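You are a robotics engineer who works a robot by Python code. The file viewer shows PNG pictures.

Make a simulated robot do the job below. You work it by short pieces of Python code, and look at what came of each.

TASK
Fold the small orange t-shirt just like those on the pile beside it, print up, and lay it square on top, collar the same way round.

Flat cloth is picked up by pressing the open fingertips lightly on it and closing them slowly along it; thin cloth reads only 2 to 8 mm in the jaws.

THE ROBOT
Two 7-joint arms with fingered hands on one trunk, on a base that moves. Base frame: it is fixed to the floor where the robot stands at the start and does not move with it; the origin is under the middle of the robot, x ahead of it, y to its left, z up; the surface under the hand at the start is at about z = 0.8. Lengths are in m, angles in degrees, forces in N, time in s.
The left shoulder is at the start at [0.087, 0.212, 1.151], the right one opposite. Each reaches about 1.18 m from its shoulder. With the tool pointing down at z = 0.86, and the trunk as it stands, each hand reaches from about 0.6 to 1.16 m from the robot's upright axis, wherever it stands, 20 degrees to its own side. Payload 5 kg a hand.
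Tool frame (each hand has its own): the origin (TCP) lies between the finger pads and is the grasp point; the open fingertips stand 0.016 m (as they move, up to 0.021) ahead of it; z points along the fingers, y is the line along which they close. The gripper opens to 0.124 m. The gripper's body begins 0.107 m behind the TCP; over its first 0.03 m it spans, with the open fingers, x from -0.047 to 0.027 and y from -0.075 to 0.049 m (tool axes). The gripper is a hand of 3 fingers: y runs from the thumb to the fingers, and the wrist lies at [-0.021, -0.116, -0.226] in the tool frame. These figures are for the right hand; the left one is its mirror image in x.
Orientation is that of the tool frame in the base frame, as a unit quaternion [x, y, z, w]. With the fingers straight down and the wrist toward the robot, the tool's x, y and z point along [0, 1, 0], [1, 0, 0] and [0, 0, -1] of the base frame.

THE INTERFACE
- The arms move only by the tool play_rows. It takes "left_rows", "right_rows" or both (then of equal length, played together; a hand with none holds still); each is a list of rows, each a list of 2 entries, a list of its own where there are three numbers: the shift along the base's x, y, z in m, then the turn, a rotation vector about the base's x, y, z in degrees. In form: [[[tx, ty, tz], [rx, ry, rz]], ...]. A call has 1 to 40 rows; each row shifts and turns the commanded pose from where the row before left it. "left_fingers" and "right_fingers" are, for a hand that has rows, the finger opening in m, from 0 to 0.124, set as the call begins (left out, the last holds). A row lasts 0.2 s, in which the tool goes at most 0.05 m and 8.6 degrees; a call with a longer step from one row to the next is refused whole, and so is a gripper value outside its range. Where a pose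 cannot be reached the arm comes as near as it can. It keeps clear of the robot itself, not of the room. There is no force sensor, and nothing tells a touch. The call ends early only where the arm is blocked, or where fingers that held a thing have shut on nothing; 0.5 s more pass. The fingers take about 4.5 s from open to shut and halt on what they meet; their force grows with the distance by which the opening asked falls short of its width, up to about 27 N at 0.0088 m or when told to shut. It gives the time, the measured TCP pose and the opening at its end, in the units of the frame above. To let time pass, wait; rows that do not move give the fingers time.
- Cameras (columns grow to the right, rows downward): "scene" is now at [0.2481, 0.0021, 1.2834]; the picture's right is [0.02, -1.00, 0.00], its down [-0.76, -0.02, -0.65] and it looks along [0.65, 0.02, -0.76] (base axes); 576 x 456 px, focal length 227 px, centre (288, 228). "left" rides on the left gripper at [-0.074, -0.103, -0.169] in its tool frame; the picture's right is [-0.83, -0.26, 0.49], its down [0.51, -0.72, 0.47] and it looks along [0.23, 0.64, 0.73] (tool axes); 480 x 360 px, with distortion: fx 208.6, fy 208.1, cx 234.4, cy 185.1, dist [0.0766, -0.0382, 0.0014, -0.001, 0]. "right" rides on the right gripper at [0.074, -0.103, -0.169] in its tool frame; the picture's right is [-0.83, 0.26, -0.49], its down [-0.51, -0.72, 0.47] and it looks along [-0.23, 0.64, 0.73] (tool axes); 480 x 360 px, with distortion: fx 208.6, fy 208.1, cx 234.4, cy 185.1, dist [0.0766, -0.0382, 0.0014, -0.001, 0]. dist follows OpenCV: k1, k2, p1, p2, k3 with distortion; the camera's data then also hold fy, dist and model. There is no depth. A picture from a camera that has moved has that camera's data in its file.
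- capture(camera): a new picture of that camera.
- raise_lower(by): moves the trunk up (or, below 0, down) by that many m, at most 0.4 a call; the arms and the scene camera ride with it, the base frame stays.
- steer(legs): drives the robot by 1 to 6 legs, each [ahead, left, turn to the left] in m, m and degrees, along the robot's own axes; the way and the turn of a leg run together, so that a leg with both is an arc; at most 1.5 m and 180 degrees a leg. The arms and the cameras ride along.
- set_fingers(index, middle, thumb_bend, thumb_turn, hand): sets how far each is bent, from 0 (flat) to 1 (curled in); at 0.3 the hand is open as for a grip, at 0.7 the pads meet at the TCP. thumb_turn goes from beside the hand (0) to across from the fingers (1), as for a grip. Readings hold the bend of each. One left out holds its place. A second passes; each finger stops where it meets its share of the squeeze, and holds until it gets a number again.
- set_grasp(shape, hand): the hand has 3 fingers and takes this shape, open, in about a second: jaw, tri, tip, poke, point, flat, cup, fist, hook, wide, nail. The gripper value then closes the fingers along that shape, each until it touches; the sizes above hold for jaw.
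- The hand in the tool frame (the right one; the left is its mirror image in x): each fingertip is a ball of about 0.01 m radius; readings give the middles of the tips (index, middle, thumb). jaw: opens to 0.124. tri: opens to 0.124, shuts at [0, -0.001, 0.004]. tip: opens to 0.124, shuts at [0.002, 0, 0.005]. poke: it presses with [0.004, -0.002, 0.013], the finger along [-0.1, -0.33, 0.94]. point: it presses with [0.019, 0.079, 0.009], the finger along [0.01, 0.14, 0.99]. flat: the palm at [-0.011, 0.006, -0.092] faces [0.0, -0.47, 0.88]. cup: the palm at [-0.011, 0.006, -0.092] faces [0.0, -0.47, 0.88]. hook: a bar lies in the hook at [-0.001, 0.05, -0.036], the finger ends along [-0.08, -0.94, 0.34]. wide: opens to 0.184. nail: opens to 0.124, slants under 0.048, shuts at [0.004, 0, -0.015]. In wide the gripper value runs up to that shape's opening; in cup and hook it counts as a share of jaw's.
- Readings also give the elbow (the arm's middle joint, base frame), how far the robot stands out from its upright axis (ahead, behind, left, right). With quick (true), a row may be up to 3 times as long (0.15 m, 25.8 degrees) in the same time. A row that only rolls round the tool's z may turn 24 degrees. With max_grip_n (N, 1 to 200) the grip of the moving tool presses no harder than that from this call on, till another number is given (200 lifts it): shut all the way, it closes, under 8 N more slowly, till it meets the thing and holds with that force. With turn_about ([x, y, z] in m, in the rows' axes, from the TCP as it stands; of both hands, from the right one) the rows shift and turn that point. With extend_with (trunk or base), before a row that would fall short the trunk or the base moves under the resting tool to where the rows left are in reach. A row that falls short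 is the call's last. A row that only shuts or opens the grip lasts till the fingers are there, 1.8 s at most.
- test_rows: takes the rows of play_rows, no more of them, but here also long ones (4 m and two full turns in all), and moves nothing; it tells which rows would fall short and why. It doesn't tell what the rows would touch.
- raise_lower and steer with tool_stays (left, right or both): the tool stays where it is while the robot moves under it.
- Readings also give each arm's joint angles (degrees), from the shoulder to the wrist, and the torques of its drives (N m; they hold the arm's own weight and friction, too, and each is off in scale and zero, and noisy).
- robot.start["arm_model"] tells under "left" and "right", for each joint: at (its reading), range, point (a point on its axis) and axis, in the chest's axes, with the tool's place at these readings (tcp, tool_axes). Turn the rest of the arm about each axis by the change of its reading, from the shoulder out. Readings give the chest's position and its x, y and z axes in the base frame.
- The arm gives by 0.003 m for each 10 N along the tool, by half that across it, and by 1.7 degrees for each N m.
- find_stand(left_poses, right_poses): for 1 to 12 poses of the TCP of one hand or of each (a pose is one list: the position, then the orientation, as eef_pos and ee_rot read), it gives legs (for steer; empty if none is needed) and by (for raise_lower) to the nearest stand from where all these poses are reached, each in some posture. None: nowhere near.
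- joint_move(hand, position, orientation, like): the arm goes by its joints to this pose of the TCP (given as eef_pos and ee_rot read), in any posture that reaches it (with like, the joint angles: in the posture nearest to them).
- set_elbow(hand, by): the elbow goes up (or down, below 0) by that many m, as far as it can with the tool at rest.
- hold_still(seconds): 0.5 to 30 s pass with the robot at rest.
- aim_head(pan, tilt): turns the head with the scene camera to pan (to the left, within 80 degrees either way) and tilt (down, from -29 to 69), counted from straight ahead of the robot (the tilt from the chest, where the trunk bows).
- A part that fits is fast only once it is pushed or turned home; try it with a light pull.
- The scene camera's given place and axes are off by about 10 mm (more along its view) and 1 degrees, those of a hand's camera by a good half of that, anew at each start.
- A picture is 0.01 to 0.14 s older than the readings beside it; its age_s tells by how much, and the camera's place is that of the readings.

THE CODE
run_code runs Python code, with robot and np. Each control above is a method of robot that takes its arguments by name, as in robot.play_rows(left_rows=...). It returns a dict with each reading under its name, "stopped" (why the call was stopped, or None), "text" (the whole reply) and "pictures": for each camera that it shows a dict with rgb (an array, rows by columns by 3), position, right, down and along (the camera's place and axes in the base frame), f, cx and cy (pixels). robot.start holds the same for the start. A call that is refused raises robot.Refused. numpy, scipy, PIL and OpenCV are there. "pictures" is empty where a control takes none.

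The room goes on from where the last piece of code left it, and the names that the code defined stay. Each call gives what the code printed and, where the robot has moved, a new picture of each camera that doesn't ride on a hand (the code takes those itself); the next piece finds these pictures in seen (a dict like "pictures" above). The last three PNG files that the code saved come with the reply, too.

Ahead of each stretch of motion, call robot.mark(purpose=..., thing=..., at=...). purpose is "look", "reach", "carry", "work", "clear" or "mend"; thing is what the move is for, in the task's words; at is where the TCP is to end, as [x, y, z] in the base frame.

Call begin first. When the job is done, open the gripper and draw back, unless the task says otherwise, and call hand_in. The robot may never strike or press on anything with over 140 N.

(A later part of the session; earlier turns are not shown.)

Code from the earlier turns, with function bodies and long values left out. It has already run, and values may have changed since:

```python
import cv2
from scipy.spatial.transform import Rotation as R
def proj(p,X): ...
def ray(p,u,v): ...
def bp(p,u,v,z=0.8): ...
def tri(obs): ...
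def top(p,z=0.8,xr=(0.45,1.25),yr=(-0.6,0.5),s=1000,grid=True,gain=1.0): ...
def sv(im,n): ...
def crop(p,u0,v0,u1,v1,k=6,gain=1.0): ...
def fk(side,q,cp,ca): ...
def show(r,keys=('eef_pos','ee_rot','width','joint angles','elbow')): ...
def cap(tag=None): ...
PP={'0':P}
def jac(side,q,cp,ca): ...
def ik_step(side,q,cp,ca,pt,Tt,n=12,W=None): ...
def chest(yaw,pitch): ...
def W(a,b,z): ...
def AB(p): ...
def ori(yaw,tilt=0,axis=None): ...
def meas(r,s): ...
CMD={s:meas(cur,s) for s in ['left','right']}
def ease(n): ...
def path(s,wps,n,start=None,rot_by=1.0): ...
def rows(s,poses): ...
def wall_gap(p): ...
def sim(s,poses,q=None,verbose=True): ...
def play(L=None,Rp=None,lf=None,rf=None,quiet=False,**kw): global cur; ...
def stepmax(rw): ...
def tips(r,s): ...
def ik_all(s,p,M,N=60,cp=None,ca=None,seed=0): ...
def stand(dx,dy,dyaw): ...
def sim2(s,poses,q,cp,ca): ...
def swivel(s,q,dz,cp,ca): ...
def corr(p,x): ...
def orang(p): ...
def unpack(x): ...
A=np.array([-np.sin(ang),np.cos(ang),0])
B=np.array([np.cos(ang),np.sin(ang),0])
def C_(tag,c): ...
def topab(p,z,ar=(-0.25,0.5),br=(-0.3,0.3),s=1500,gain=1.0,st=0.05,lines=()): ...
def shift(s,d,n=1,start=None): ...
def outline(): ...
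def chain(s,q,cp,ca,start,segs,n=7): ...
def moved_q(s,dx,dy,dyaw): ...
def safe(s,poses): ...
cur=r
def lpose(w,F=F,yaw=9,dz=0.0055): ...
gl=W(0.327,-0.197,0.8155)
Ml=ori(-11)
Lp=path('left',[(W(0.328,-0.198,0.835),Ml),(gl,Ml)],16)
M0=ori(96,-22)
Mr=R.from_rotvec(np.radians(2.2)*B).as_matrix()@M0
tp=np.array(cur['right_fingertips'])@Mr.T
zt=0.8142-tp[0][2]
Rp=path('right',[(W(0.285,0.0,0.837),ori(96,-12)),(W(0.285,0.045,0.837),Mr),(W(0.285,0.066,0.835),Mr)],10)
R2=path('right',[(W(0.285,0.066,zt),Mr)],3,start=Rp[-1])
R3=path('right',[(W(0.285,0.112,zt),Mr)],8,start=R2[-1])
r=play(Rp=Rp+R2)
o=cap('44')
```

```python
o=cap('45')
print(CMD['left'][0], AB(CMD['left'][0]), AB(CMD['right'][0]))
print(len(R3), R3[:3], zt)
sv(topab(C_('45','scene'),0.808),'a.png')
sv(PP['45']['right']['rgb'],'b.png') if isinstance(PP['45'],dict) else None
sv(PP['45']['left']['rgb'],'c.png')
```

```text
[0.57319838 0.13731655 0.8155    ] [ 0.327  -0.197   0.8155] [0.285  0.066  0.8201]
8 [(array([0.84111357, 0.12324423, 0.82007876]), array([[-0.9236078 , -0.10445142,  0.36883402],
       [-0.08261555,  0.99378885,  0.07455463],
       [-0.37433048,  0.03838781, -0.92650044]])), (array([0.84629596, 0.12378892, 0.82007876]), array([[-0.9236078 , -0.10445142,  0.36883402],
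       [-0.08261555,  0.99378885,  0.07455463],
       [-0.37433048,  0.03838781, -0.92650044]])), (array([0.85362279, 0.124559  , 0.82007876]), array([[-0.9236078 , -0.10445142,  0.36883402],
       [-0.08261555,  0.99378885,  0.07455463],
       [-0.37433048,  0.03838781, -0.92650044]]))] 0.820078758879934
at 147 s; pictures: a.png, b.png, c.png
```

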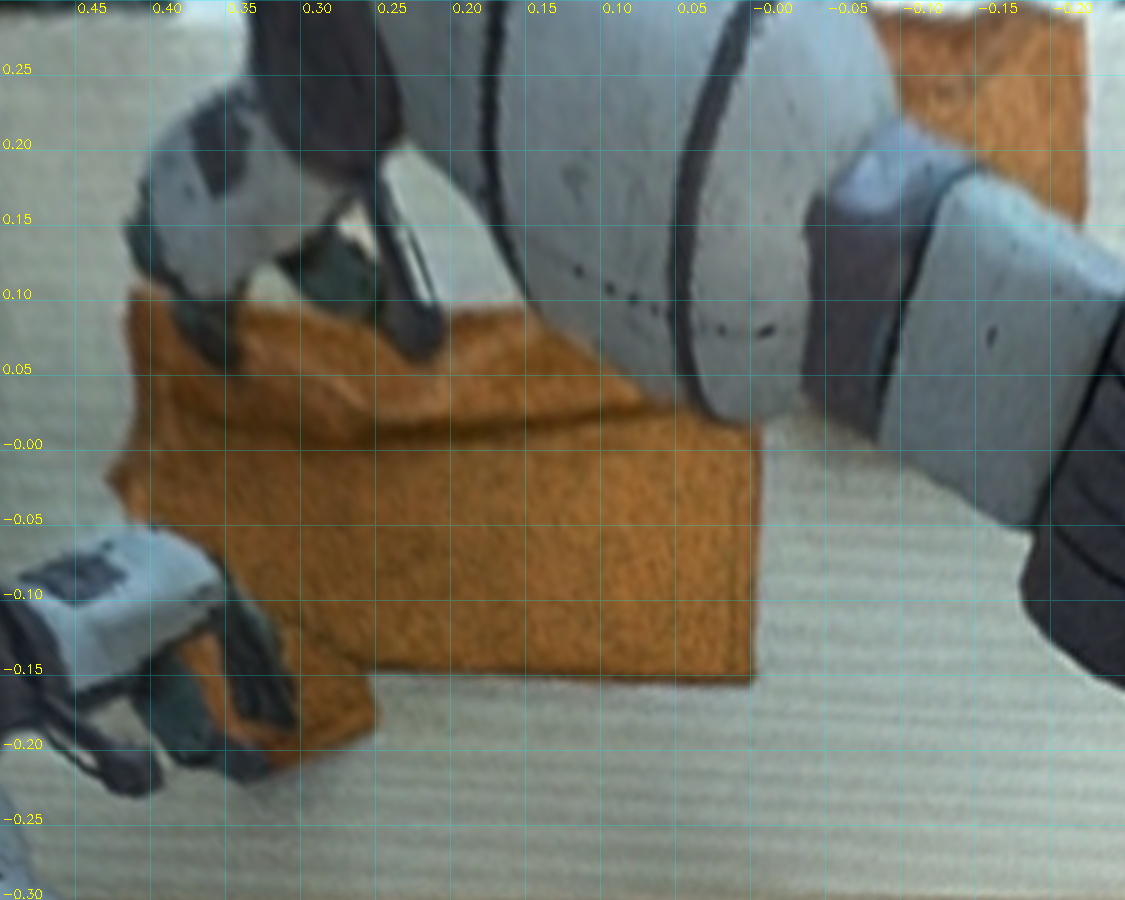

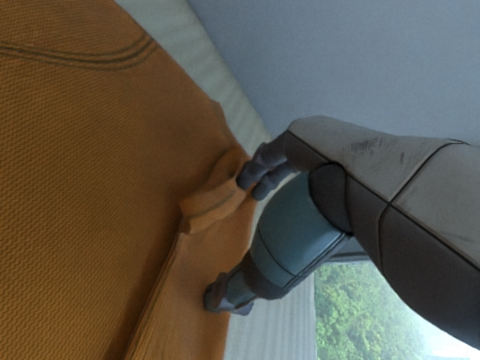

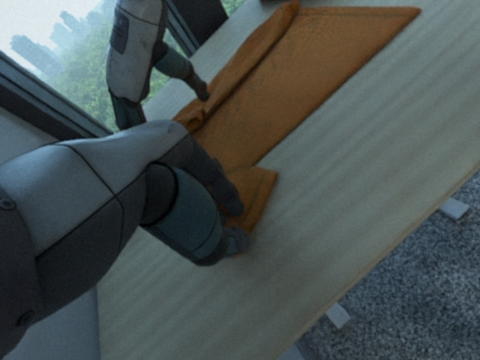

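```python
print([AB(p).round(3) for p,M in R3])
robot.mark(purpose='work',thing='far side fold of the orange t-shirt',at=[float(x) for x in R3[-1][0]])
r=play(Rp=R3[:4])
o=cap('46')
sv(topab(C_('46','scene'),0.808),'a.png')
sv(cv2.resize(o['right']['rgb'],None,fx=2,fy=2),'b.png')
sv(cv2.resize(o['left']['rgb'],None,fx=2,fy=2),'c.png')
```

```text
[array([0.285, 0.068, 0.82 ]), array([0.285, 0.073, 0.82 ]), array([0.285, 0.081, 0.82 ]), array([0.285, 0.089, 0.82 ]), array([0.285, 0.097, 0.82 ]), array([0.285, 0.105, 0.82 ]), array([0.285, 0.11 , 0.82 ]), array([0.285, 0.112, 0.82 ])]
t 147.8 stopped None
left pos [0.5728 0.1364 0.8175] ab [ 0.3261 -0.1975  0.8175] err mm [-0.4 -0.9  2. ] deg [-0.  -0.2 -0. ] w 0.0167 elbow [0.0469, 0.135, 0.897]
   tips [[-0.0075, 0.0182, 0.0051], [0.0148, 0.0179, 0.0039], [0.0001, -0.0165, 0.0024]] tq [19.53, 14.11, 6.25, 13.35, 0.91, 0.63, -0.25]
right pos [0.8611 0.1248 0.8206] ab [0.2845 0.088  0.8206] err mm [-0.9 -0.6  0.5] deg [-0.1 -0.1  0.2] w 0.0996 elbow [0.553, -0.361, 1.092]
   tips [[0.0088, 0.0604, 0.0063], [-0.0159, 0.0588, 0.0059], [0.001, -0.0616, 0.0029]] tq [43.0, -4.33, 8.66, 10.71, 0.25, 1.25, 0.14]
at 148 s; pictures: scene, a.png, b.png, c.png
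```

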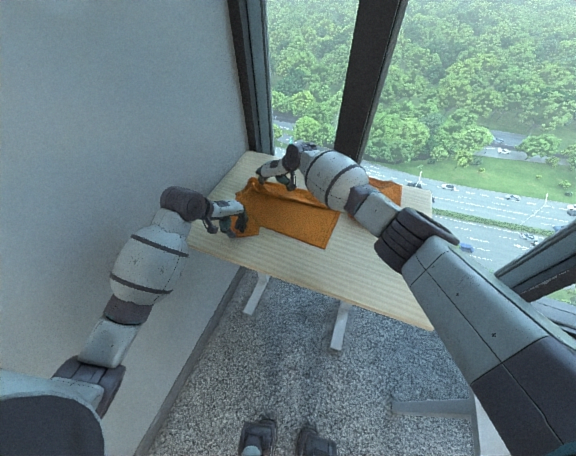

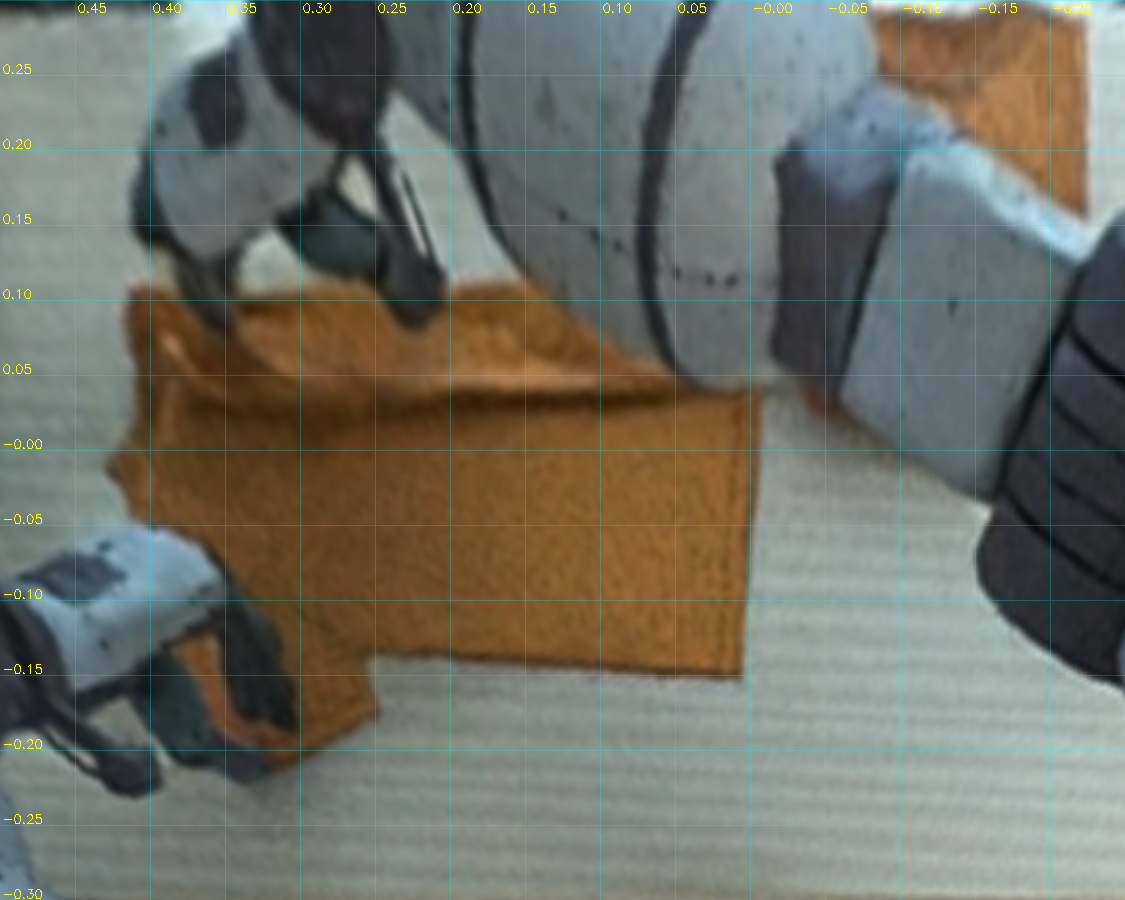

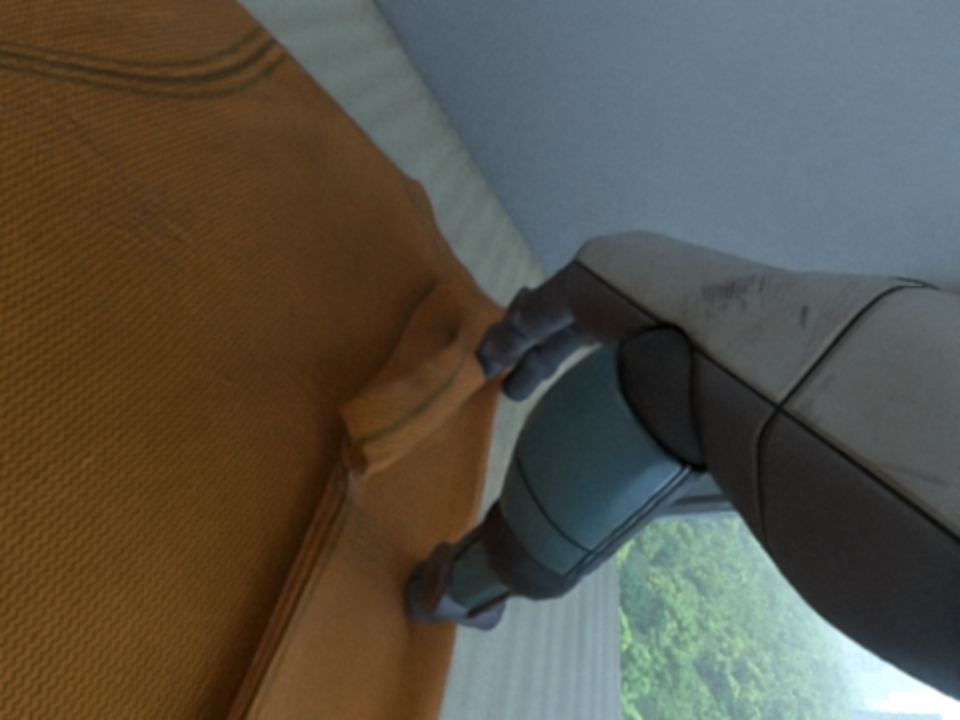

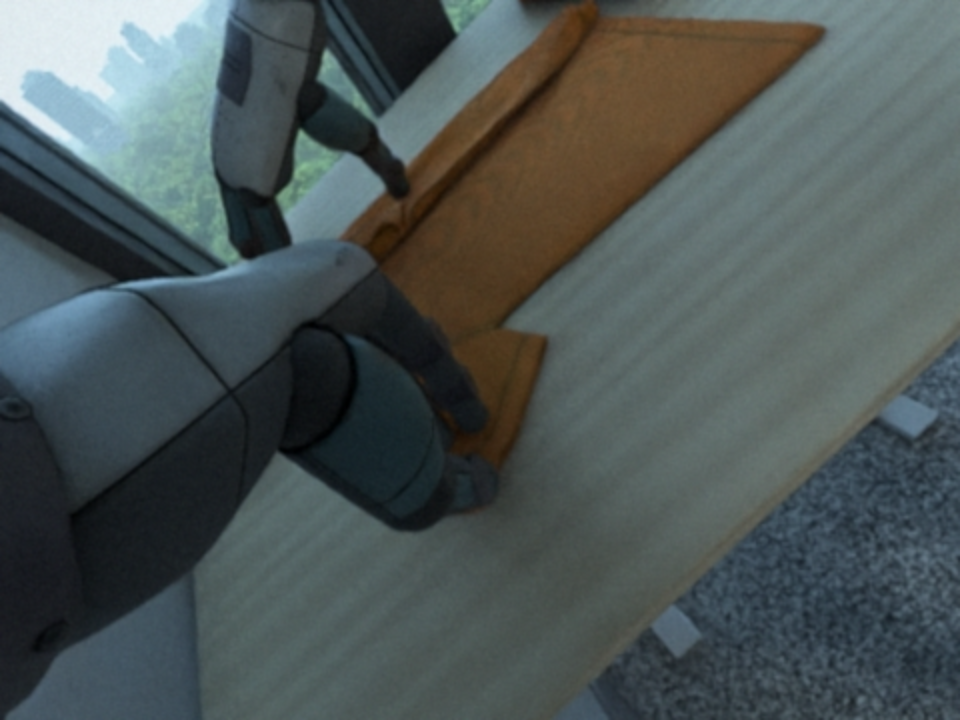

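```python
r=play(Rp=R3[4:])
o=cap('47')
sv(topab(C_('47','scene'),0.808),'a.png')
sv(cv2.resize(o['right']['rgb'],None,fx=2,fy=2),'b.png')
sv(cv2.resize(o['left']['rgb'],None,fx=2,fy=2),'c.png')
```

```text
t 149.2 stopped None
left pos [0.5729 0.1364 0.8176] ab [ 0.3261 -0.1974  0.8176] err mm [-0.3 -0.9  2.1] deg [-0.  -0.2  0.1] w 0.0165 elbow [0.0469, 0.1339, 0.8969]
   tips [[-0.0078, 0.0195, 0.0047], [0.0148, 0.0179, 0.0039], [0.0001, -0.0165, 0.0024]] tq [18.95, 13.53, 6.44, 13.43, 0.9, 0.47, -0.06]
right pos [0.8838 0.1272 0.8209] ab [0.2845 0.1108 0.8209] err mm [-1.1 -0.6  0.8] deg [-0.3 -0.1  0.1] w 0.0945 elbow [0.551, -0.3351, 1.1051]
   tips [[0.0092, 0.0561, 0.0058], [-0.0151, 0.0551, 0.0049], [0.0008, -0.056, 0.0039]] tq [43.69, -4.29, 7.02, 10.04, 0.1, 1.26, 0.03]
at 150 s; pictures: scene, a.png, b.png, c.png
```

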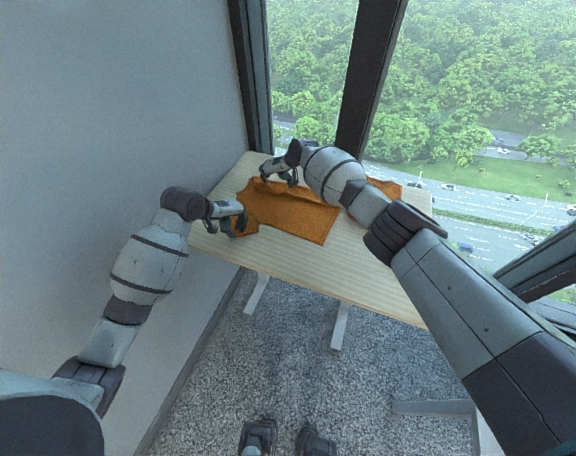

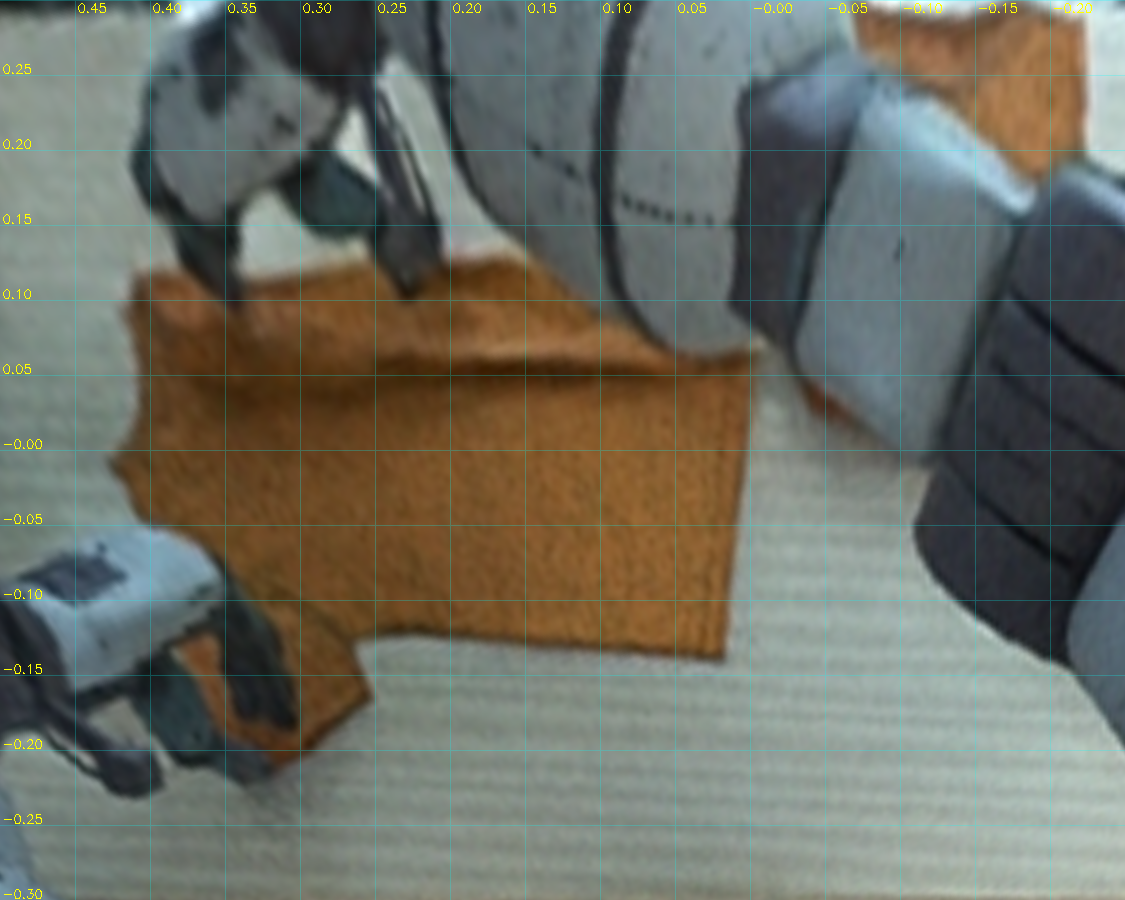

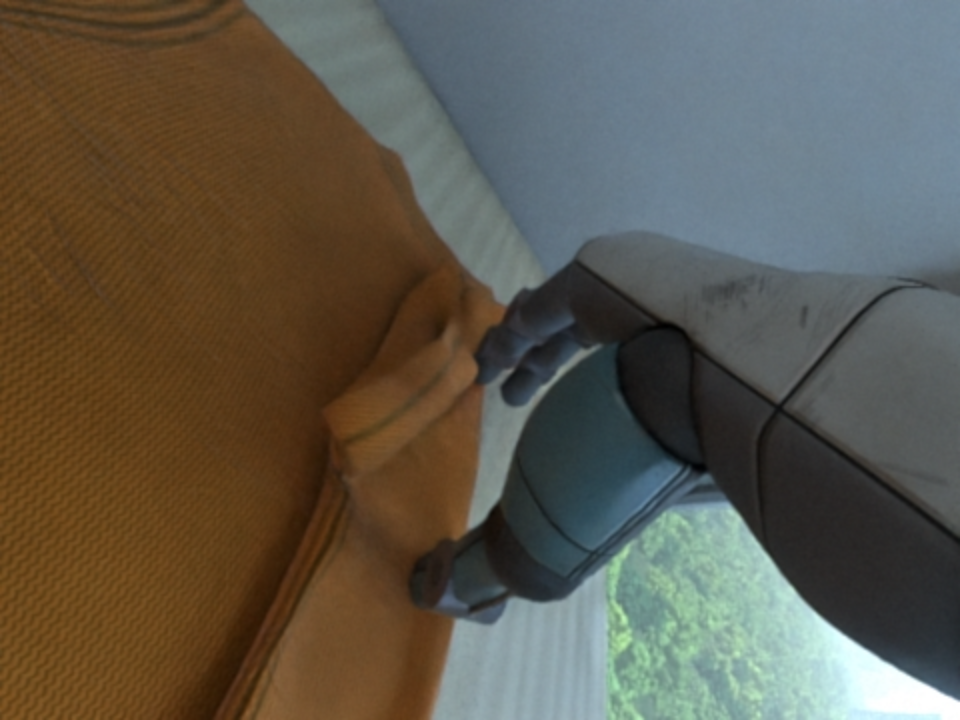

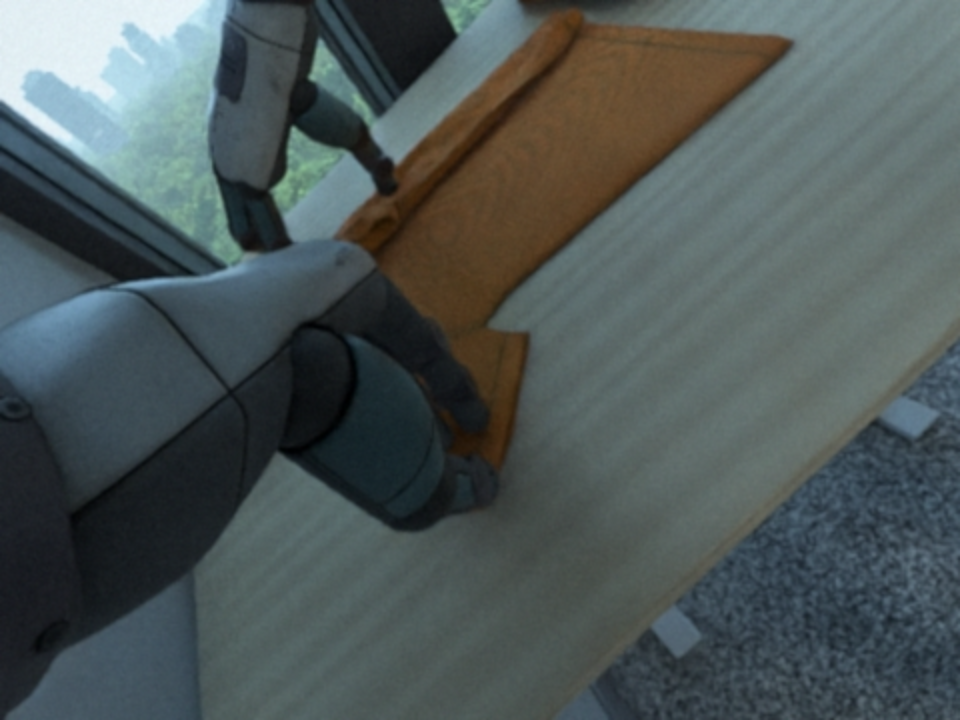

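```python
p0,M0=CMD['right']
Mh=ori(50)
wp=[(p0+np.array([0,0,0.03])-0.005*B,M0),(W(0.17,0.02,0.90),ori(76,-10)),(W(0.035,-0.125,0.87),Mh)]
Rp=path('right',wp,14)
safe('right',Rp)
robot.mark(purpose='reach',thing='near hem corner of the orange t-shirt',at=[float(x) for x in Rp[-1][0]])
r=play(Rp=Rp[:2],quiet=True) if False else None
r=play(Rp=Rp)
o=cap('48')
sv(topab(C_('48','scene'),0.808),'a.png')
sv(cv2.resize(o['right']['rgb'],None,fx=2,fy=2),'b.png')
sv(cv2.resize(o['left']['rgb'],None,fx=2,fy=2),'c.png')
```

```text
right [ 62.  37. -60. 112.  37. -68.  31.] wall 0.388 tab 0.236 err 0.000 lim 22(j2) step [0.048 5.996]
t 152.8 stopped None
left pos [0.5732 0.1364 0.8175] ab [ 0.3261 -0.1971  0.8175] err mm [ 0.  -0.9  2. ] deg [-0.  -0.2  0.1] w 0.0165 elbow [0.0469, 0.1339, 0.8969]
   tips [[-0.0084, 0.0175, 0.005], [0.0148, 0.0179, 0.0039], [0.0001, -0.0165, 0.0024]] tq [20.29, 12.98, 7.16, 13.25, 0.72, 0.64, -0.07]
right pos [ 0.6753 -0.1462  0.8695] ab [ 0.0344 -0.1251  0.8695] err mm [-0.  -0.6 -0.5] deg [ 0.1 -0.1  0.2] w 0.0996 elbow [0.5021, -0.6729, 1.037]
   tips [[0.0088, 0.0587, 0.0053], [-0.0156, 0.0591, 0.005], [-0.0001, -0.0611, 0.0035]] tq [30.96, 4.6, 12.9, 10.95, -0.38, 1.13, 0.1]
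at 153 s; pictures: scene, a.png, b.png, c.png
```

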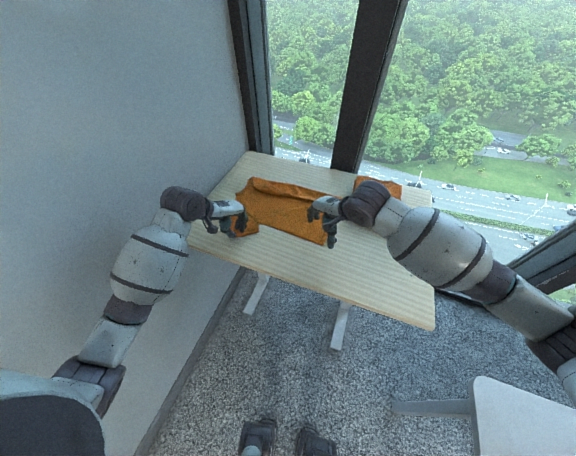

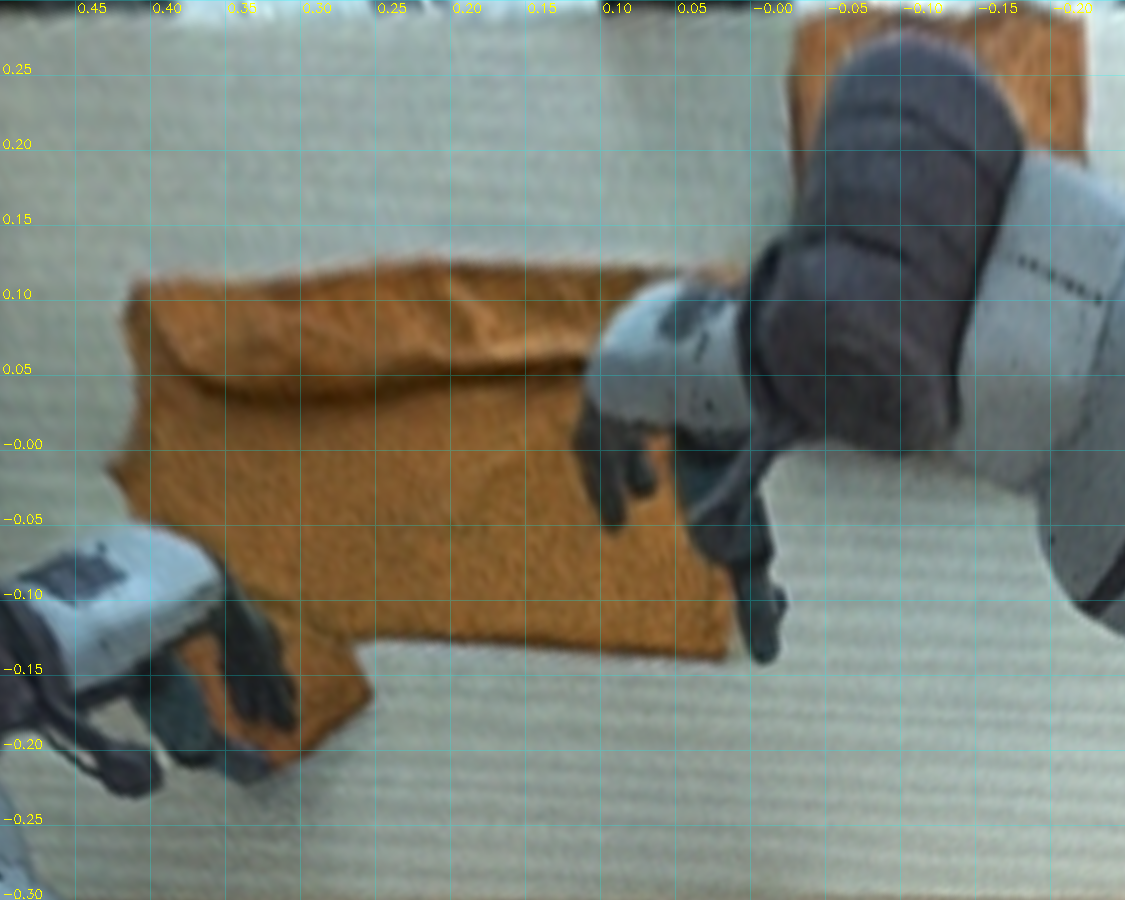

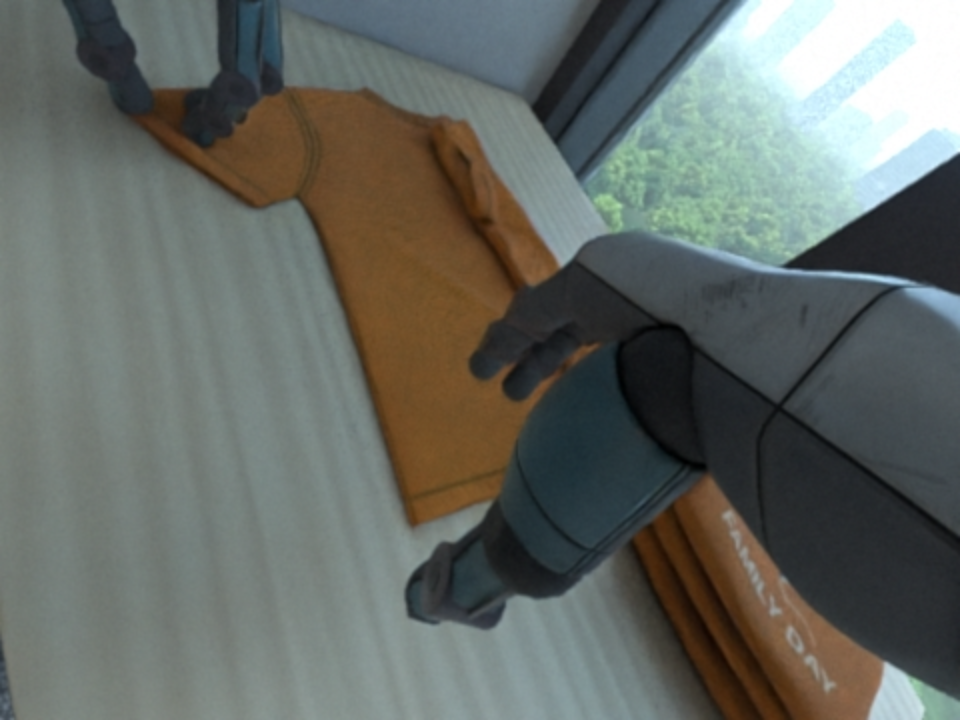

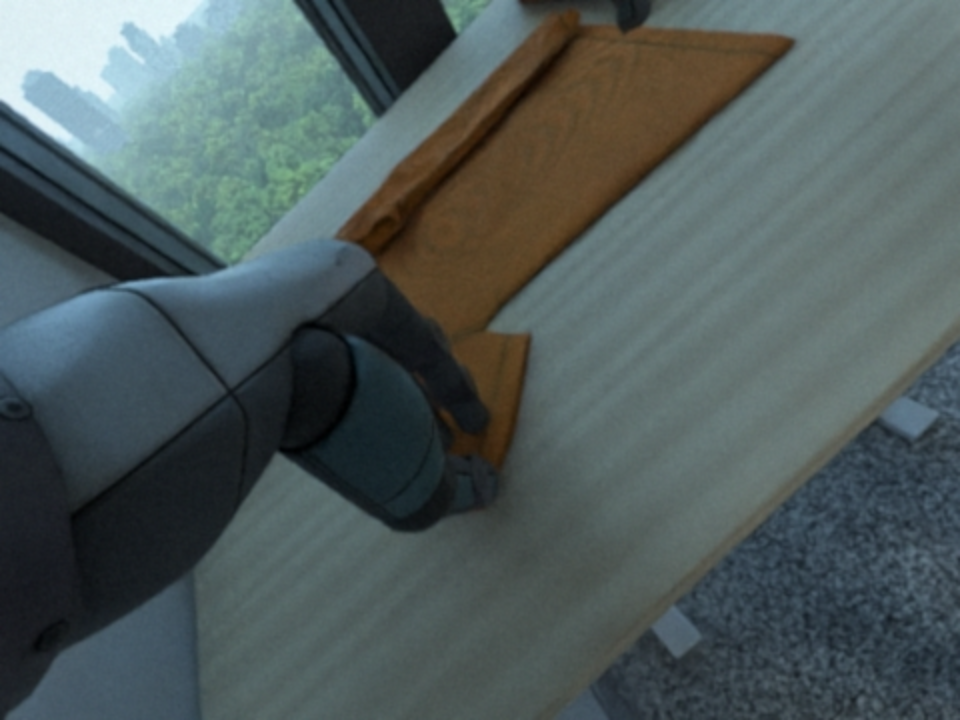

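```python
pr,pl,ps=C_('48','right'),C_('48','left'),C_('48','scene')
for nm,p,uv in [('hem R',pr,(206,264)),('hem L',pl,(398,20)),('armpit R',pr,(149,99)),('armpit L',pl,(243,165)),('slv low R',pr,(127,104)),('slv low L',pl,(264,167)),('neck R',pr,(183,44)),('far hem L',pl,(289,12))]:
    print(nm,AB(bp(p,uv[0],uv[1],0.803)) if bp.__code__.co_argcount==4 else AB(bp(p,uv,0.803)))
sv(topab(pr,0.806,gain=1.5),'a.png'); sv(topab(pl,0.806,gain=1.5),'b.png'); sv(crop(o['scene'],215,160,345,255,8),'c.png')
```

```text
hem R [ 0.017  -0.1368  0.803 ]
hem L [ 0.0206 -0.1378  0.803 ]
armpit R [ 0.2657 -0.1264  0.803 ]
armpit L [ 0.269 -0.131  0.803]
slv low R [ 0.2519 -0.1595  0.803 ]
slv low L [ 0.2543 -0.1581  0.803 ]
neck R [ 0.426 -0.01   0.803]
far hem L [6.00e-04 7.61e-02 8.03e-01]
at 153 s; pictures: a.png, b.png, c.png
```

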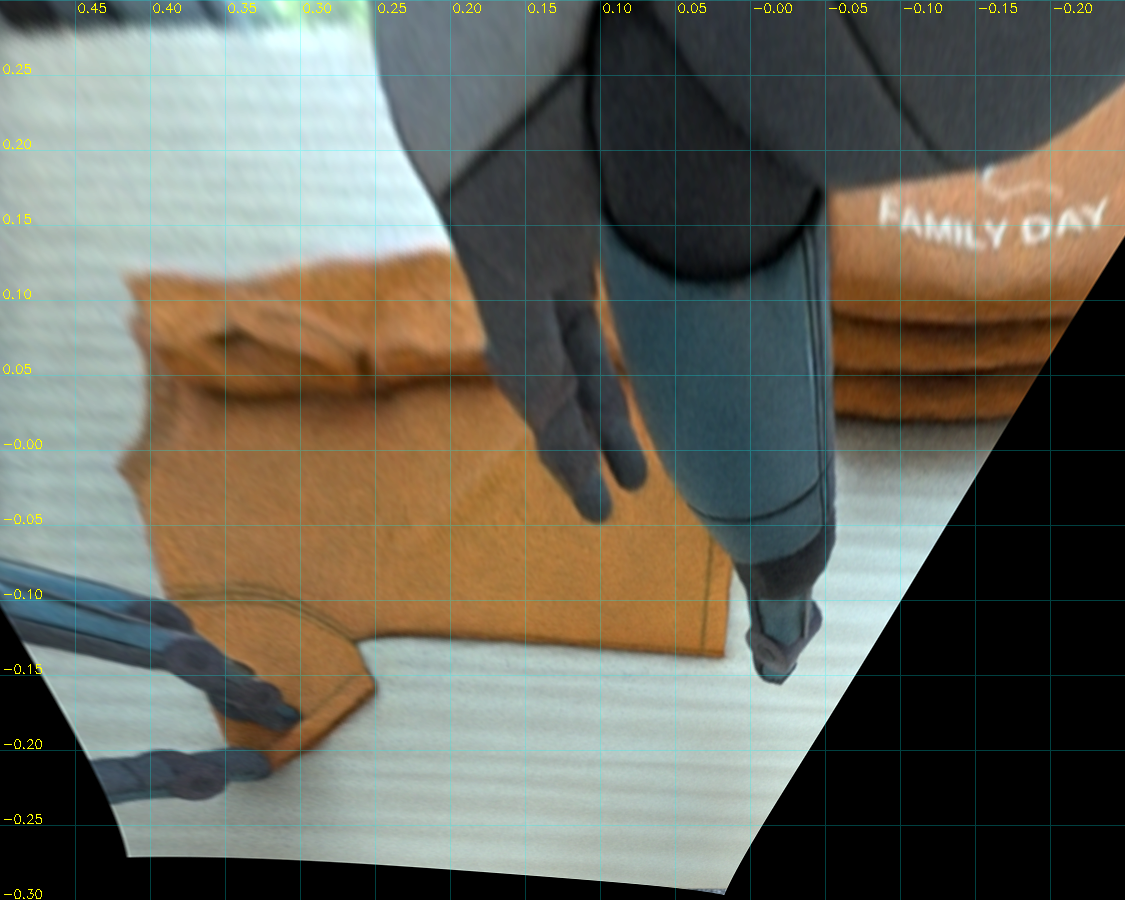

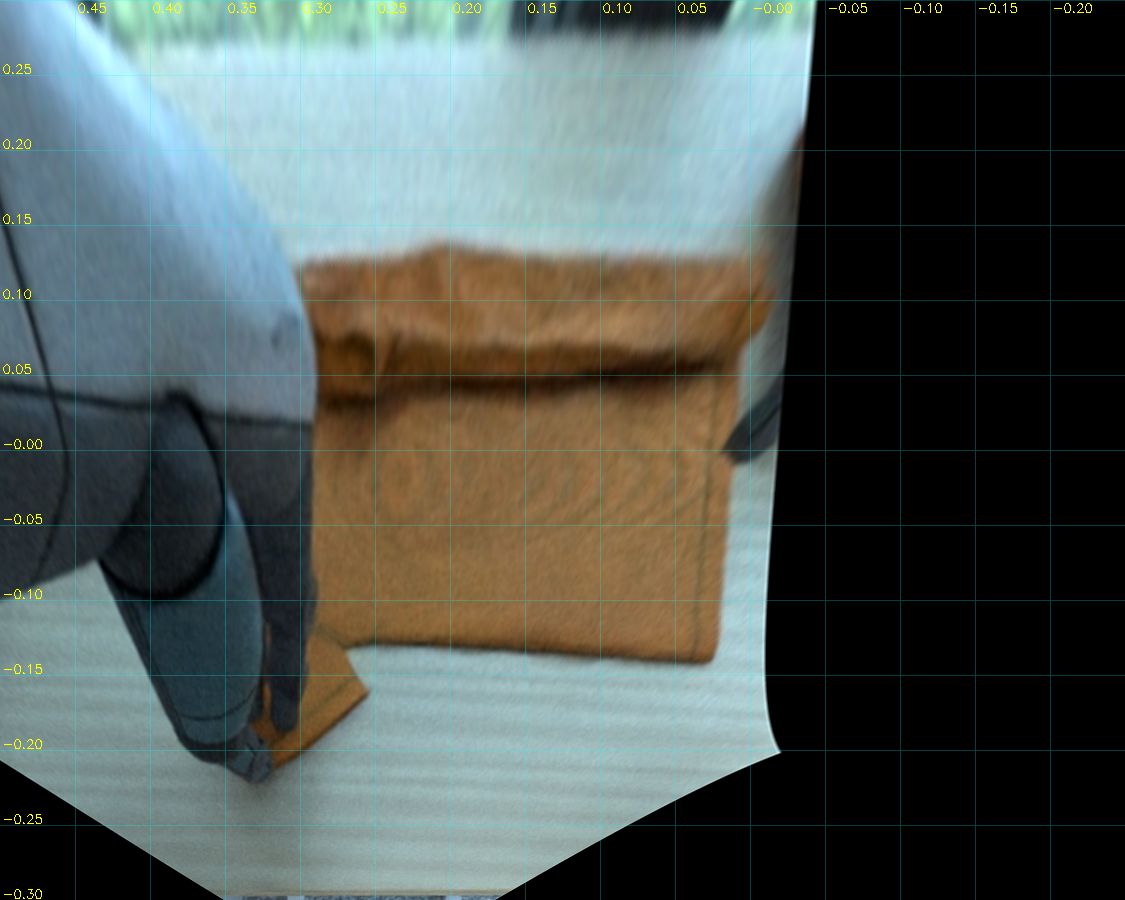

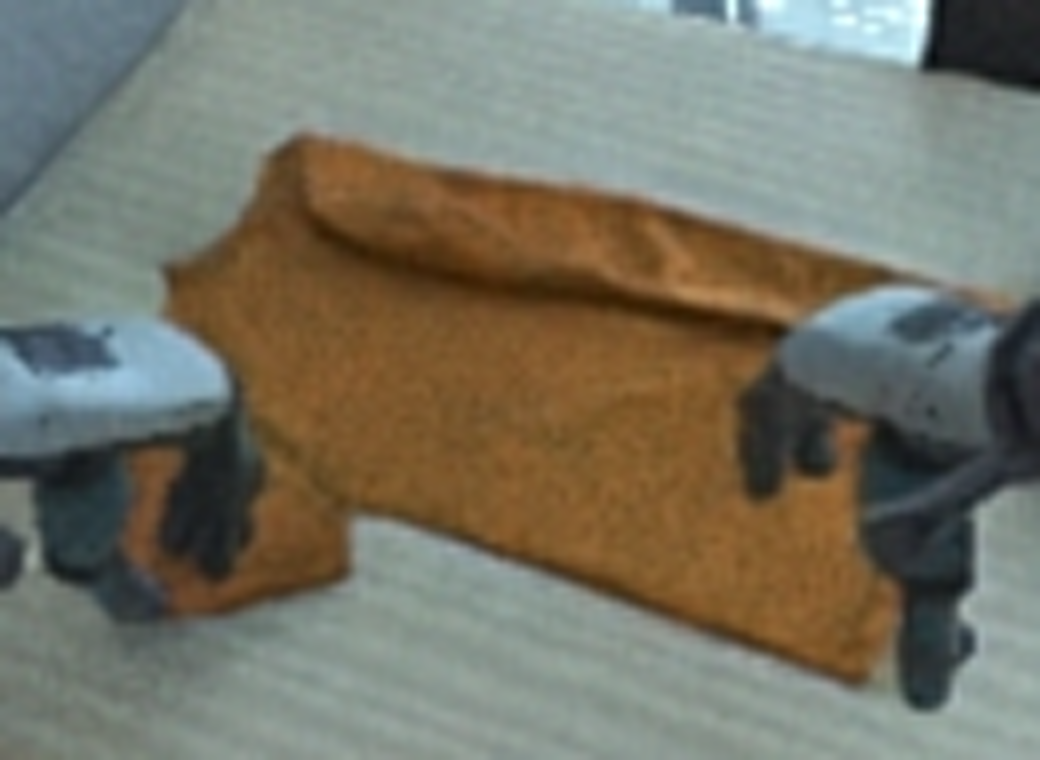

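```python
d=np.array([np.sin(np.radians(44)),np.cos(np.radians(44))])
c=np.array([0.017,-0.1368])+0.029*d
print(c)
Rp=path('right',[(W(c[0],c[1],0.835),Mh)],11)
Rp+=path('right',[(W(c[0],c[1],0.8235),Mh)],3,start=Rp[-1])
safe('right',Rp)
robot.mark(purpose='reach',thing='near hem corner of the orange t-shirt',at=[float(x) for x in W(c[0],c[1],0.8155)])
r=play(Rp=Rp,rf=0.022)
print([AB(t).round(4) for t in tips(cur,'right')])
o=cap('49')
sv(crop(o['right'],150,120,330,300,5,1.4),'b.png')
sv(topab(C_('49','scene'),0.808,ar=(-0.1,0.15),br=(-0.2,0.0),s=3500),'a.png')
```

```text
[ 0.03714509 -0.11593915]
right [ 60.  36. -61. 108.  35. -63.  29.] wall 0.607 tab 0.223 err 0.000 lim 32(j4) step [0.005 0.   ]
t 157.7 stopped None
left pos [0.5732 0.1364 0.8175] ab [ 0.3261 -0.1971  0.8175] err mm [ 0.  -0.9  2. ] deg [-0.  -0.2  0.1] w 0.0165 elbow [0.0469, 0.1339, 0.8969]
   tips [[-0.0084, 0.0175, 0.005], [0.0148, 0.0179, 0.0039], [0.0001, -0.0165, 0.0024]] tq [19.43, 14.75, 7.03, 12.17, 0.76, 0.72, -0.18]
right pos [ 0.6843 -0.1429  0.8232] ab [ 0.0367 -0.1158  0.8232] err mm [ 0.2 -0.4 -0.3] deg [-0.  -0.1  0.3] w 0.0219 elbow [0.492, -0.666, 1.0209]
   tips [[0.0086, 0.0197, 0.0054], [-0.0159, 0.0212, 0.0049], [-0.0003, -0.0223, 0.0041]] tq [29.76, 4.16, 12.49, 12.01, -0.37, 1.31, 0.2]
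[array([ 0.0566, -0.1077,  0.8178]), array([ 0.0401, -0.0895,  0.8183]), array([ 0.0209, -0.1315,  0.8191])]
at 158 s; pictures: scene, b.png, a.png
```

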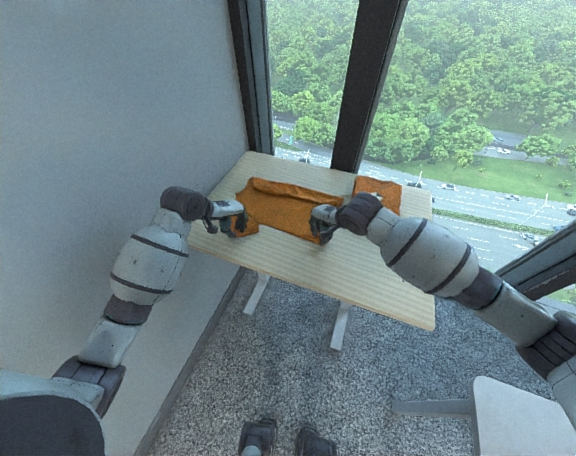

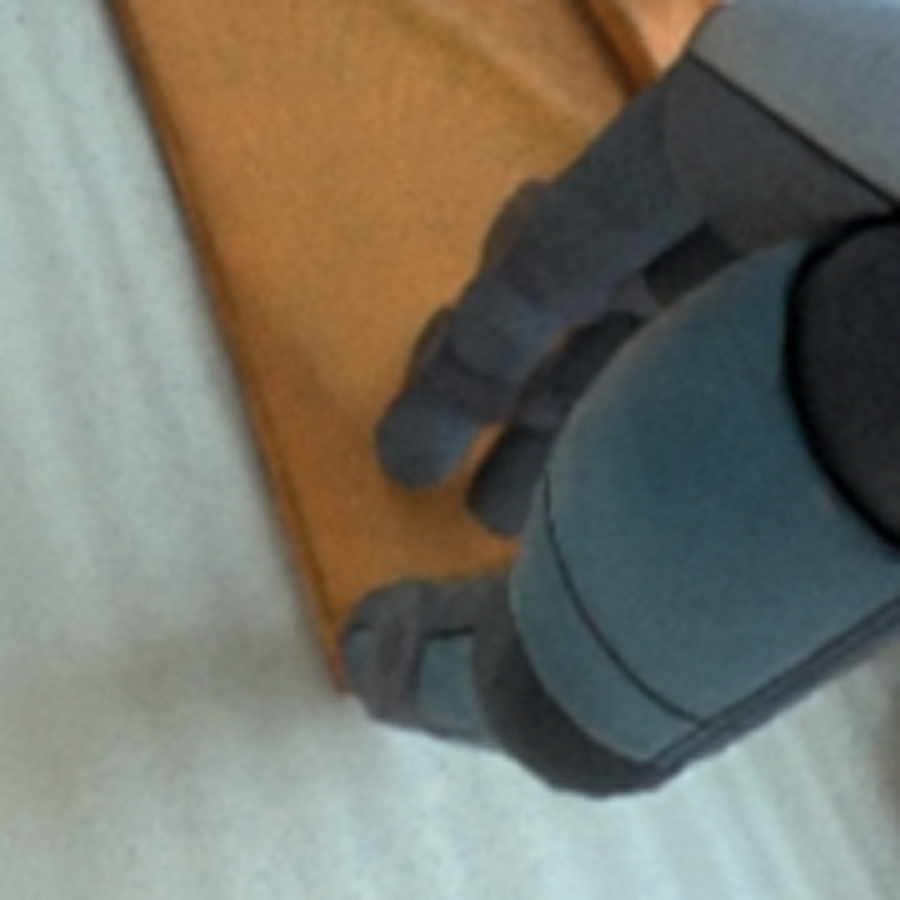

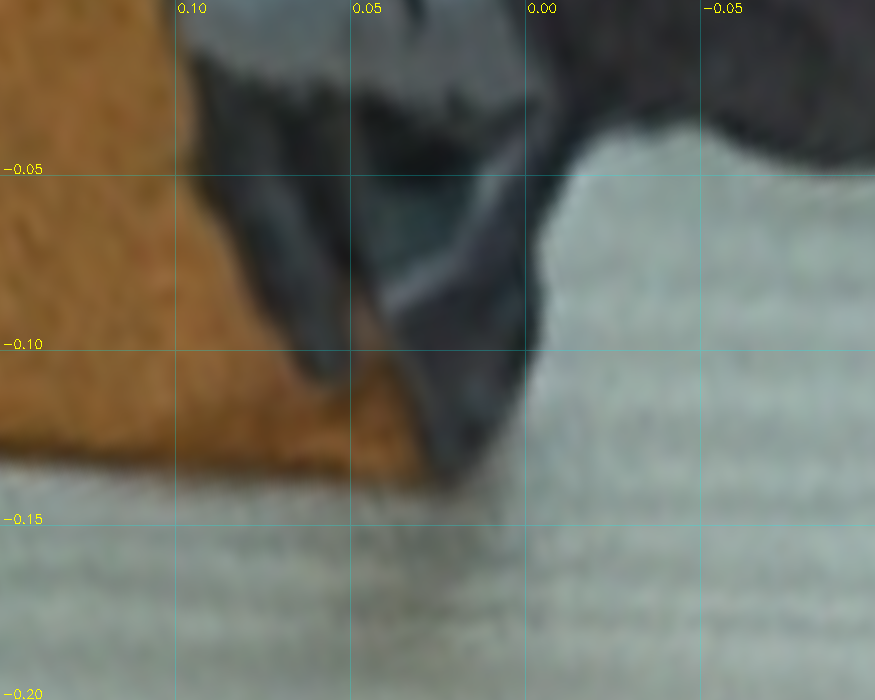

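```python
r=play(Rp=path('right',[(W(c[0],c[1],0.815),Mh)],3))
print([AB(t).round(4) for t in tips(cur,'right')])
robot.mark(purpose='work',thing='pinch near sleeve and hem corner of the orange t-shirt',at=[float(x) for x in W(c[0]+0.011*d[0],c[1]+0.011*d[1],0.815)])
yl=CMD['left'][1][:,1]; yr=CMD['right'][1][:,1]
L=shift('left',0.008*yl,4); Rp=shift('right',0.010*yr,4)
L+=[L[-1]]*3; Rp+=[Rp[-1]]*3
safe('left',L)
r=play(L=L,Rp=Rp,lf=0.0,rf=0.0)
o=cap('50')
sv(crop(o['right'],150,120,330,300,5,1.4),'b.png')
sv(crop(o['left'],150,120,330,300,5,1.4),'c.png')
sv(topab(C_('50','scene'),0.808),'a.png')
```

```text
t 158.8 stopped None
left pos [0.5731 0.1364 0.8174] ab [ 0.3261 -0.1972  0.8174] err mm [-0.1 -0.9  1.9] deg [-0.  -0.2  0.1] w 0.0165 elbow [0.0469, 0.1339, 0.8969]
   tips [[-0.0084, 0.0175, 0.005], [0.0148, 0.0179, 0.0039], [0.0001, -0.0165, 0.0024]] tq [18.97, 13.14, 6.14, 12.69, 0.78, 0.4, -0.27]
right pos [ 0.6841 -0.1425  0.8169] ab [ 0.0371 -0.116   0.8169] err mm [-0.  -0.   1.9] deg [ 0.1 -0.1  0.3] w 0.0219 elbow [0.4902, -0.6661, 1.0191]
   tips [[0.0086, 0.0197, 0.0054], [-0.0159, 0.0212, 0.0049], [0.0004, -0.0207, 0.004]] tq [27.75, 5.37, 10.52, 11.27, -0.12, 0.61, 0.15]
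[array([ 0.057 , -0.1078,  0.8115]), array([ 0.0405, -0.0897,  0.8121]), array([ 0.023 , -0.131 ,  0.8128])]
left [ 26.  27.  -4. 110.  38. -77. -14.] wall 0.168 tab 0.221 err 0.000 lim 34(j4) step [0.002 0.   ]
t 161.2 stopped None
left pos [0.5808 0.1347 0.816 ] ab [ 0.3236 -0.1897  0.816 ] err mm [-0.3 -1.1  0.5] deg [-0.  -0.2 -0. ] w 0.0043 elbow [0.0551, 0.1329, 0.897]
   tips [[-0.0076, 0.0099, 0.0038], [0.016, 0.006, 0.0012], [0.0023, 0.0009, -0.0009]] tq [21.12, 13.31, 7.15, 14.41, 1.0, 0.97, -0.11]
right pos [ 0.6907 -0.1348  0.8173] ab [ 0.0441 -0.1086  0.8173] err mm [0.2 0.  2.3] deg [-0.1 -0.2  0.3] w 0.0 elbow [0.494, -0.6571, 1.0179]
   tips [[0.0064, 0.0056, 0.0043], [-0.0158, 0.0037, 0.0049], [-0.0034, -0.0042, 0.0035]] tq [28.22, 4.36, 10.71, 10.75, -0.09, 0.79, 0.11]
at 161 s; pictures: scene, b.png, c.png, a.png
```

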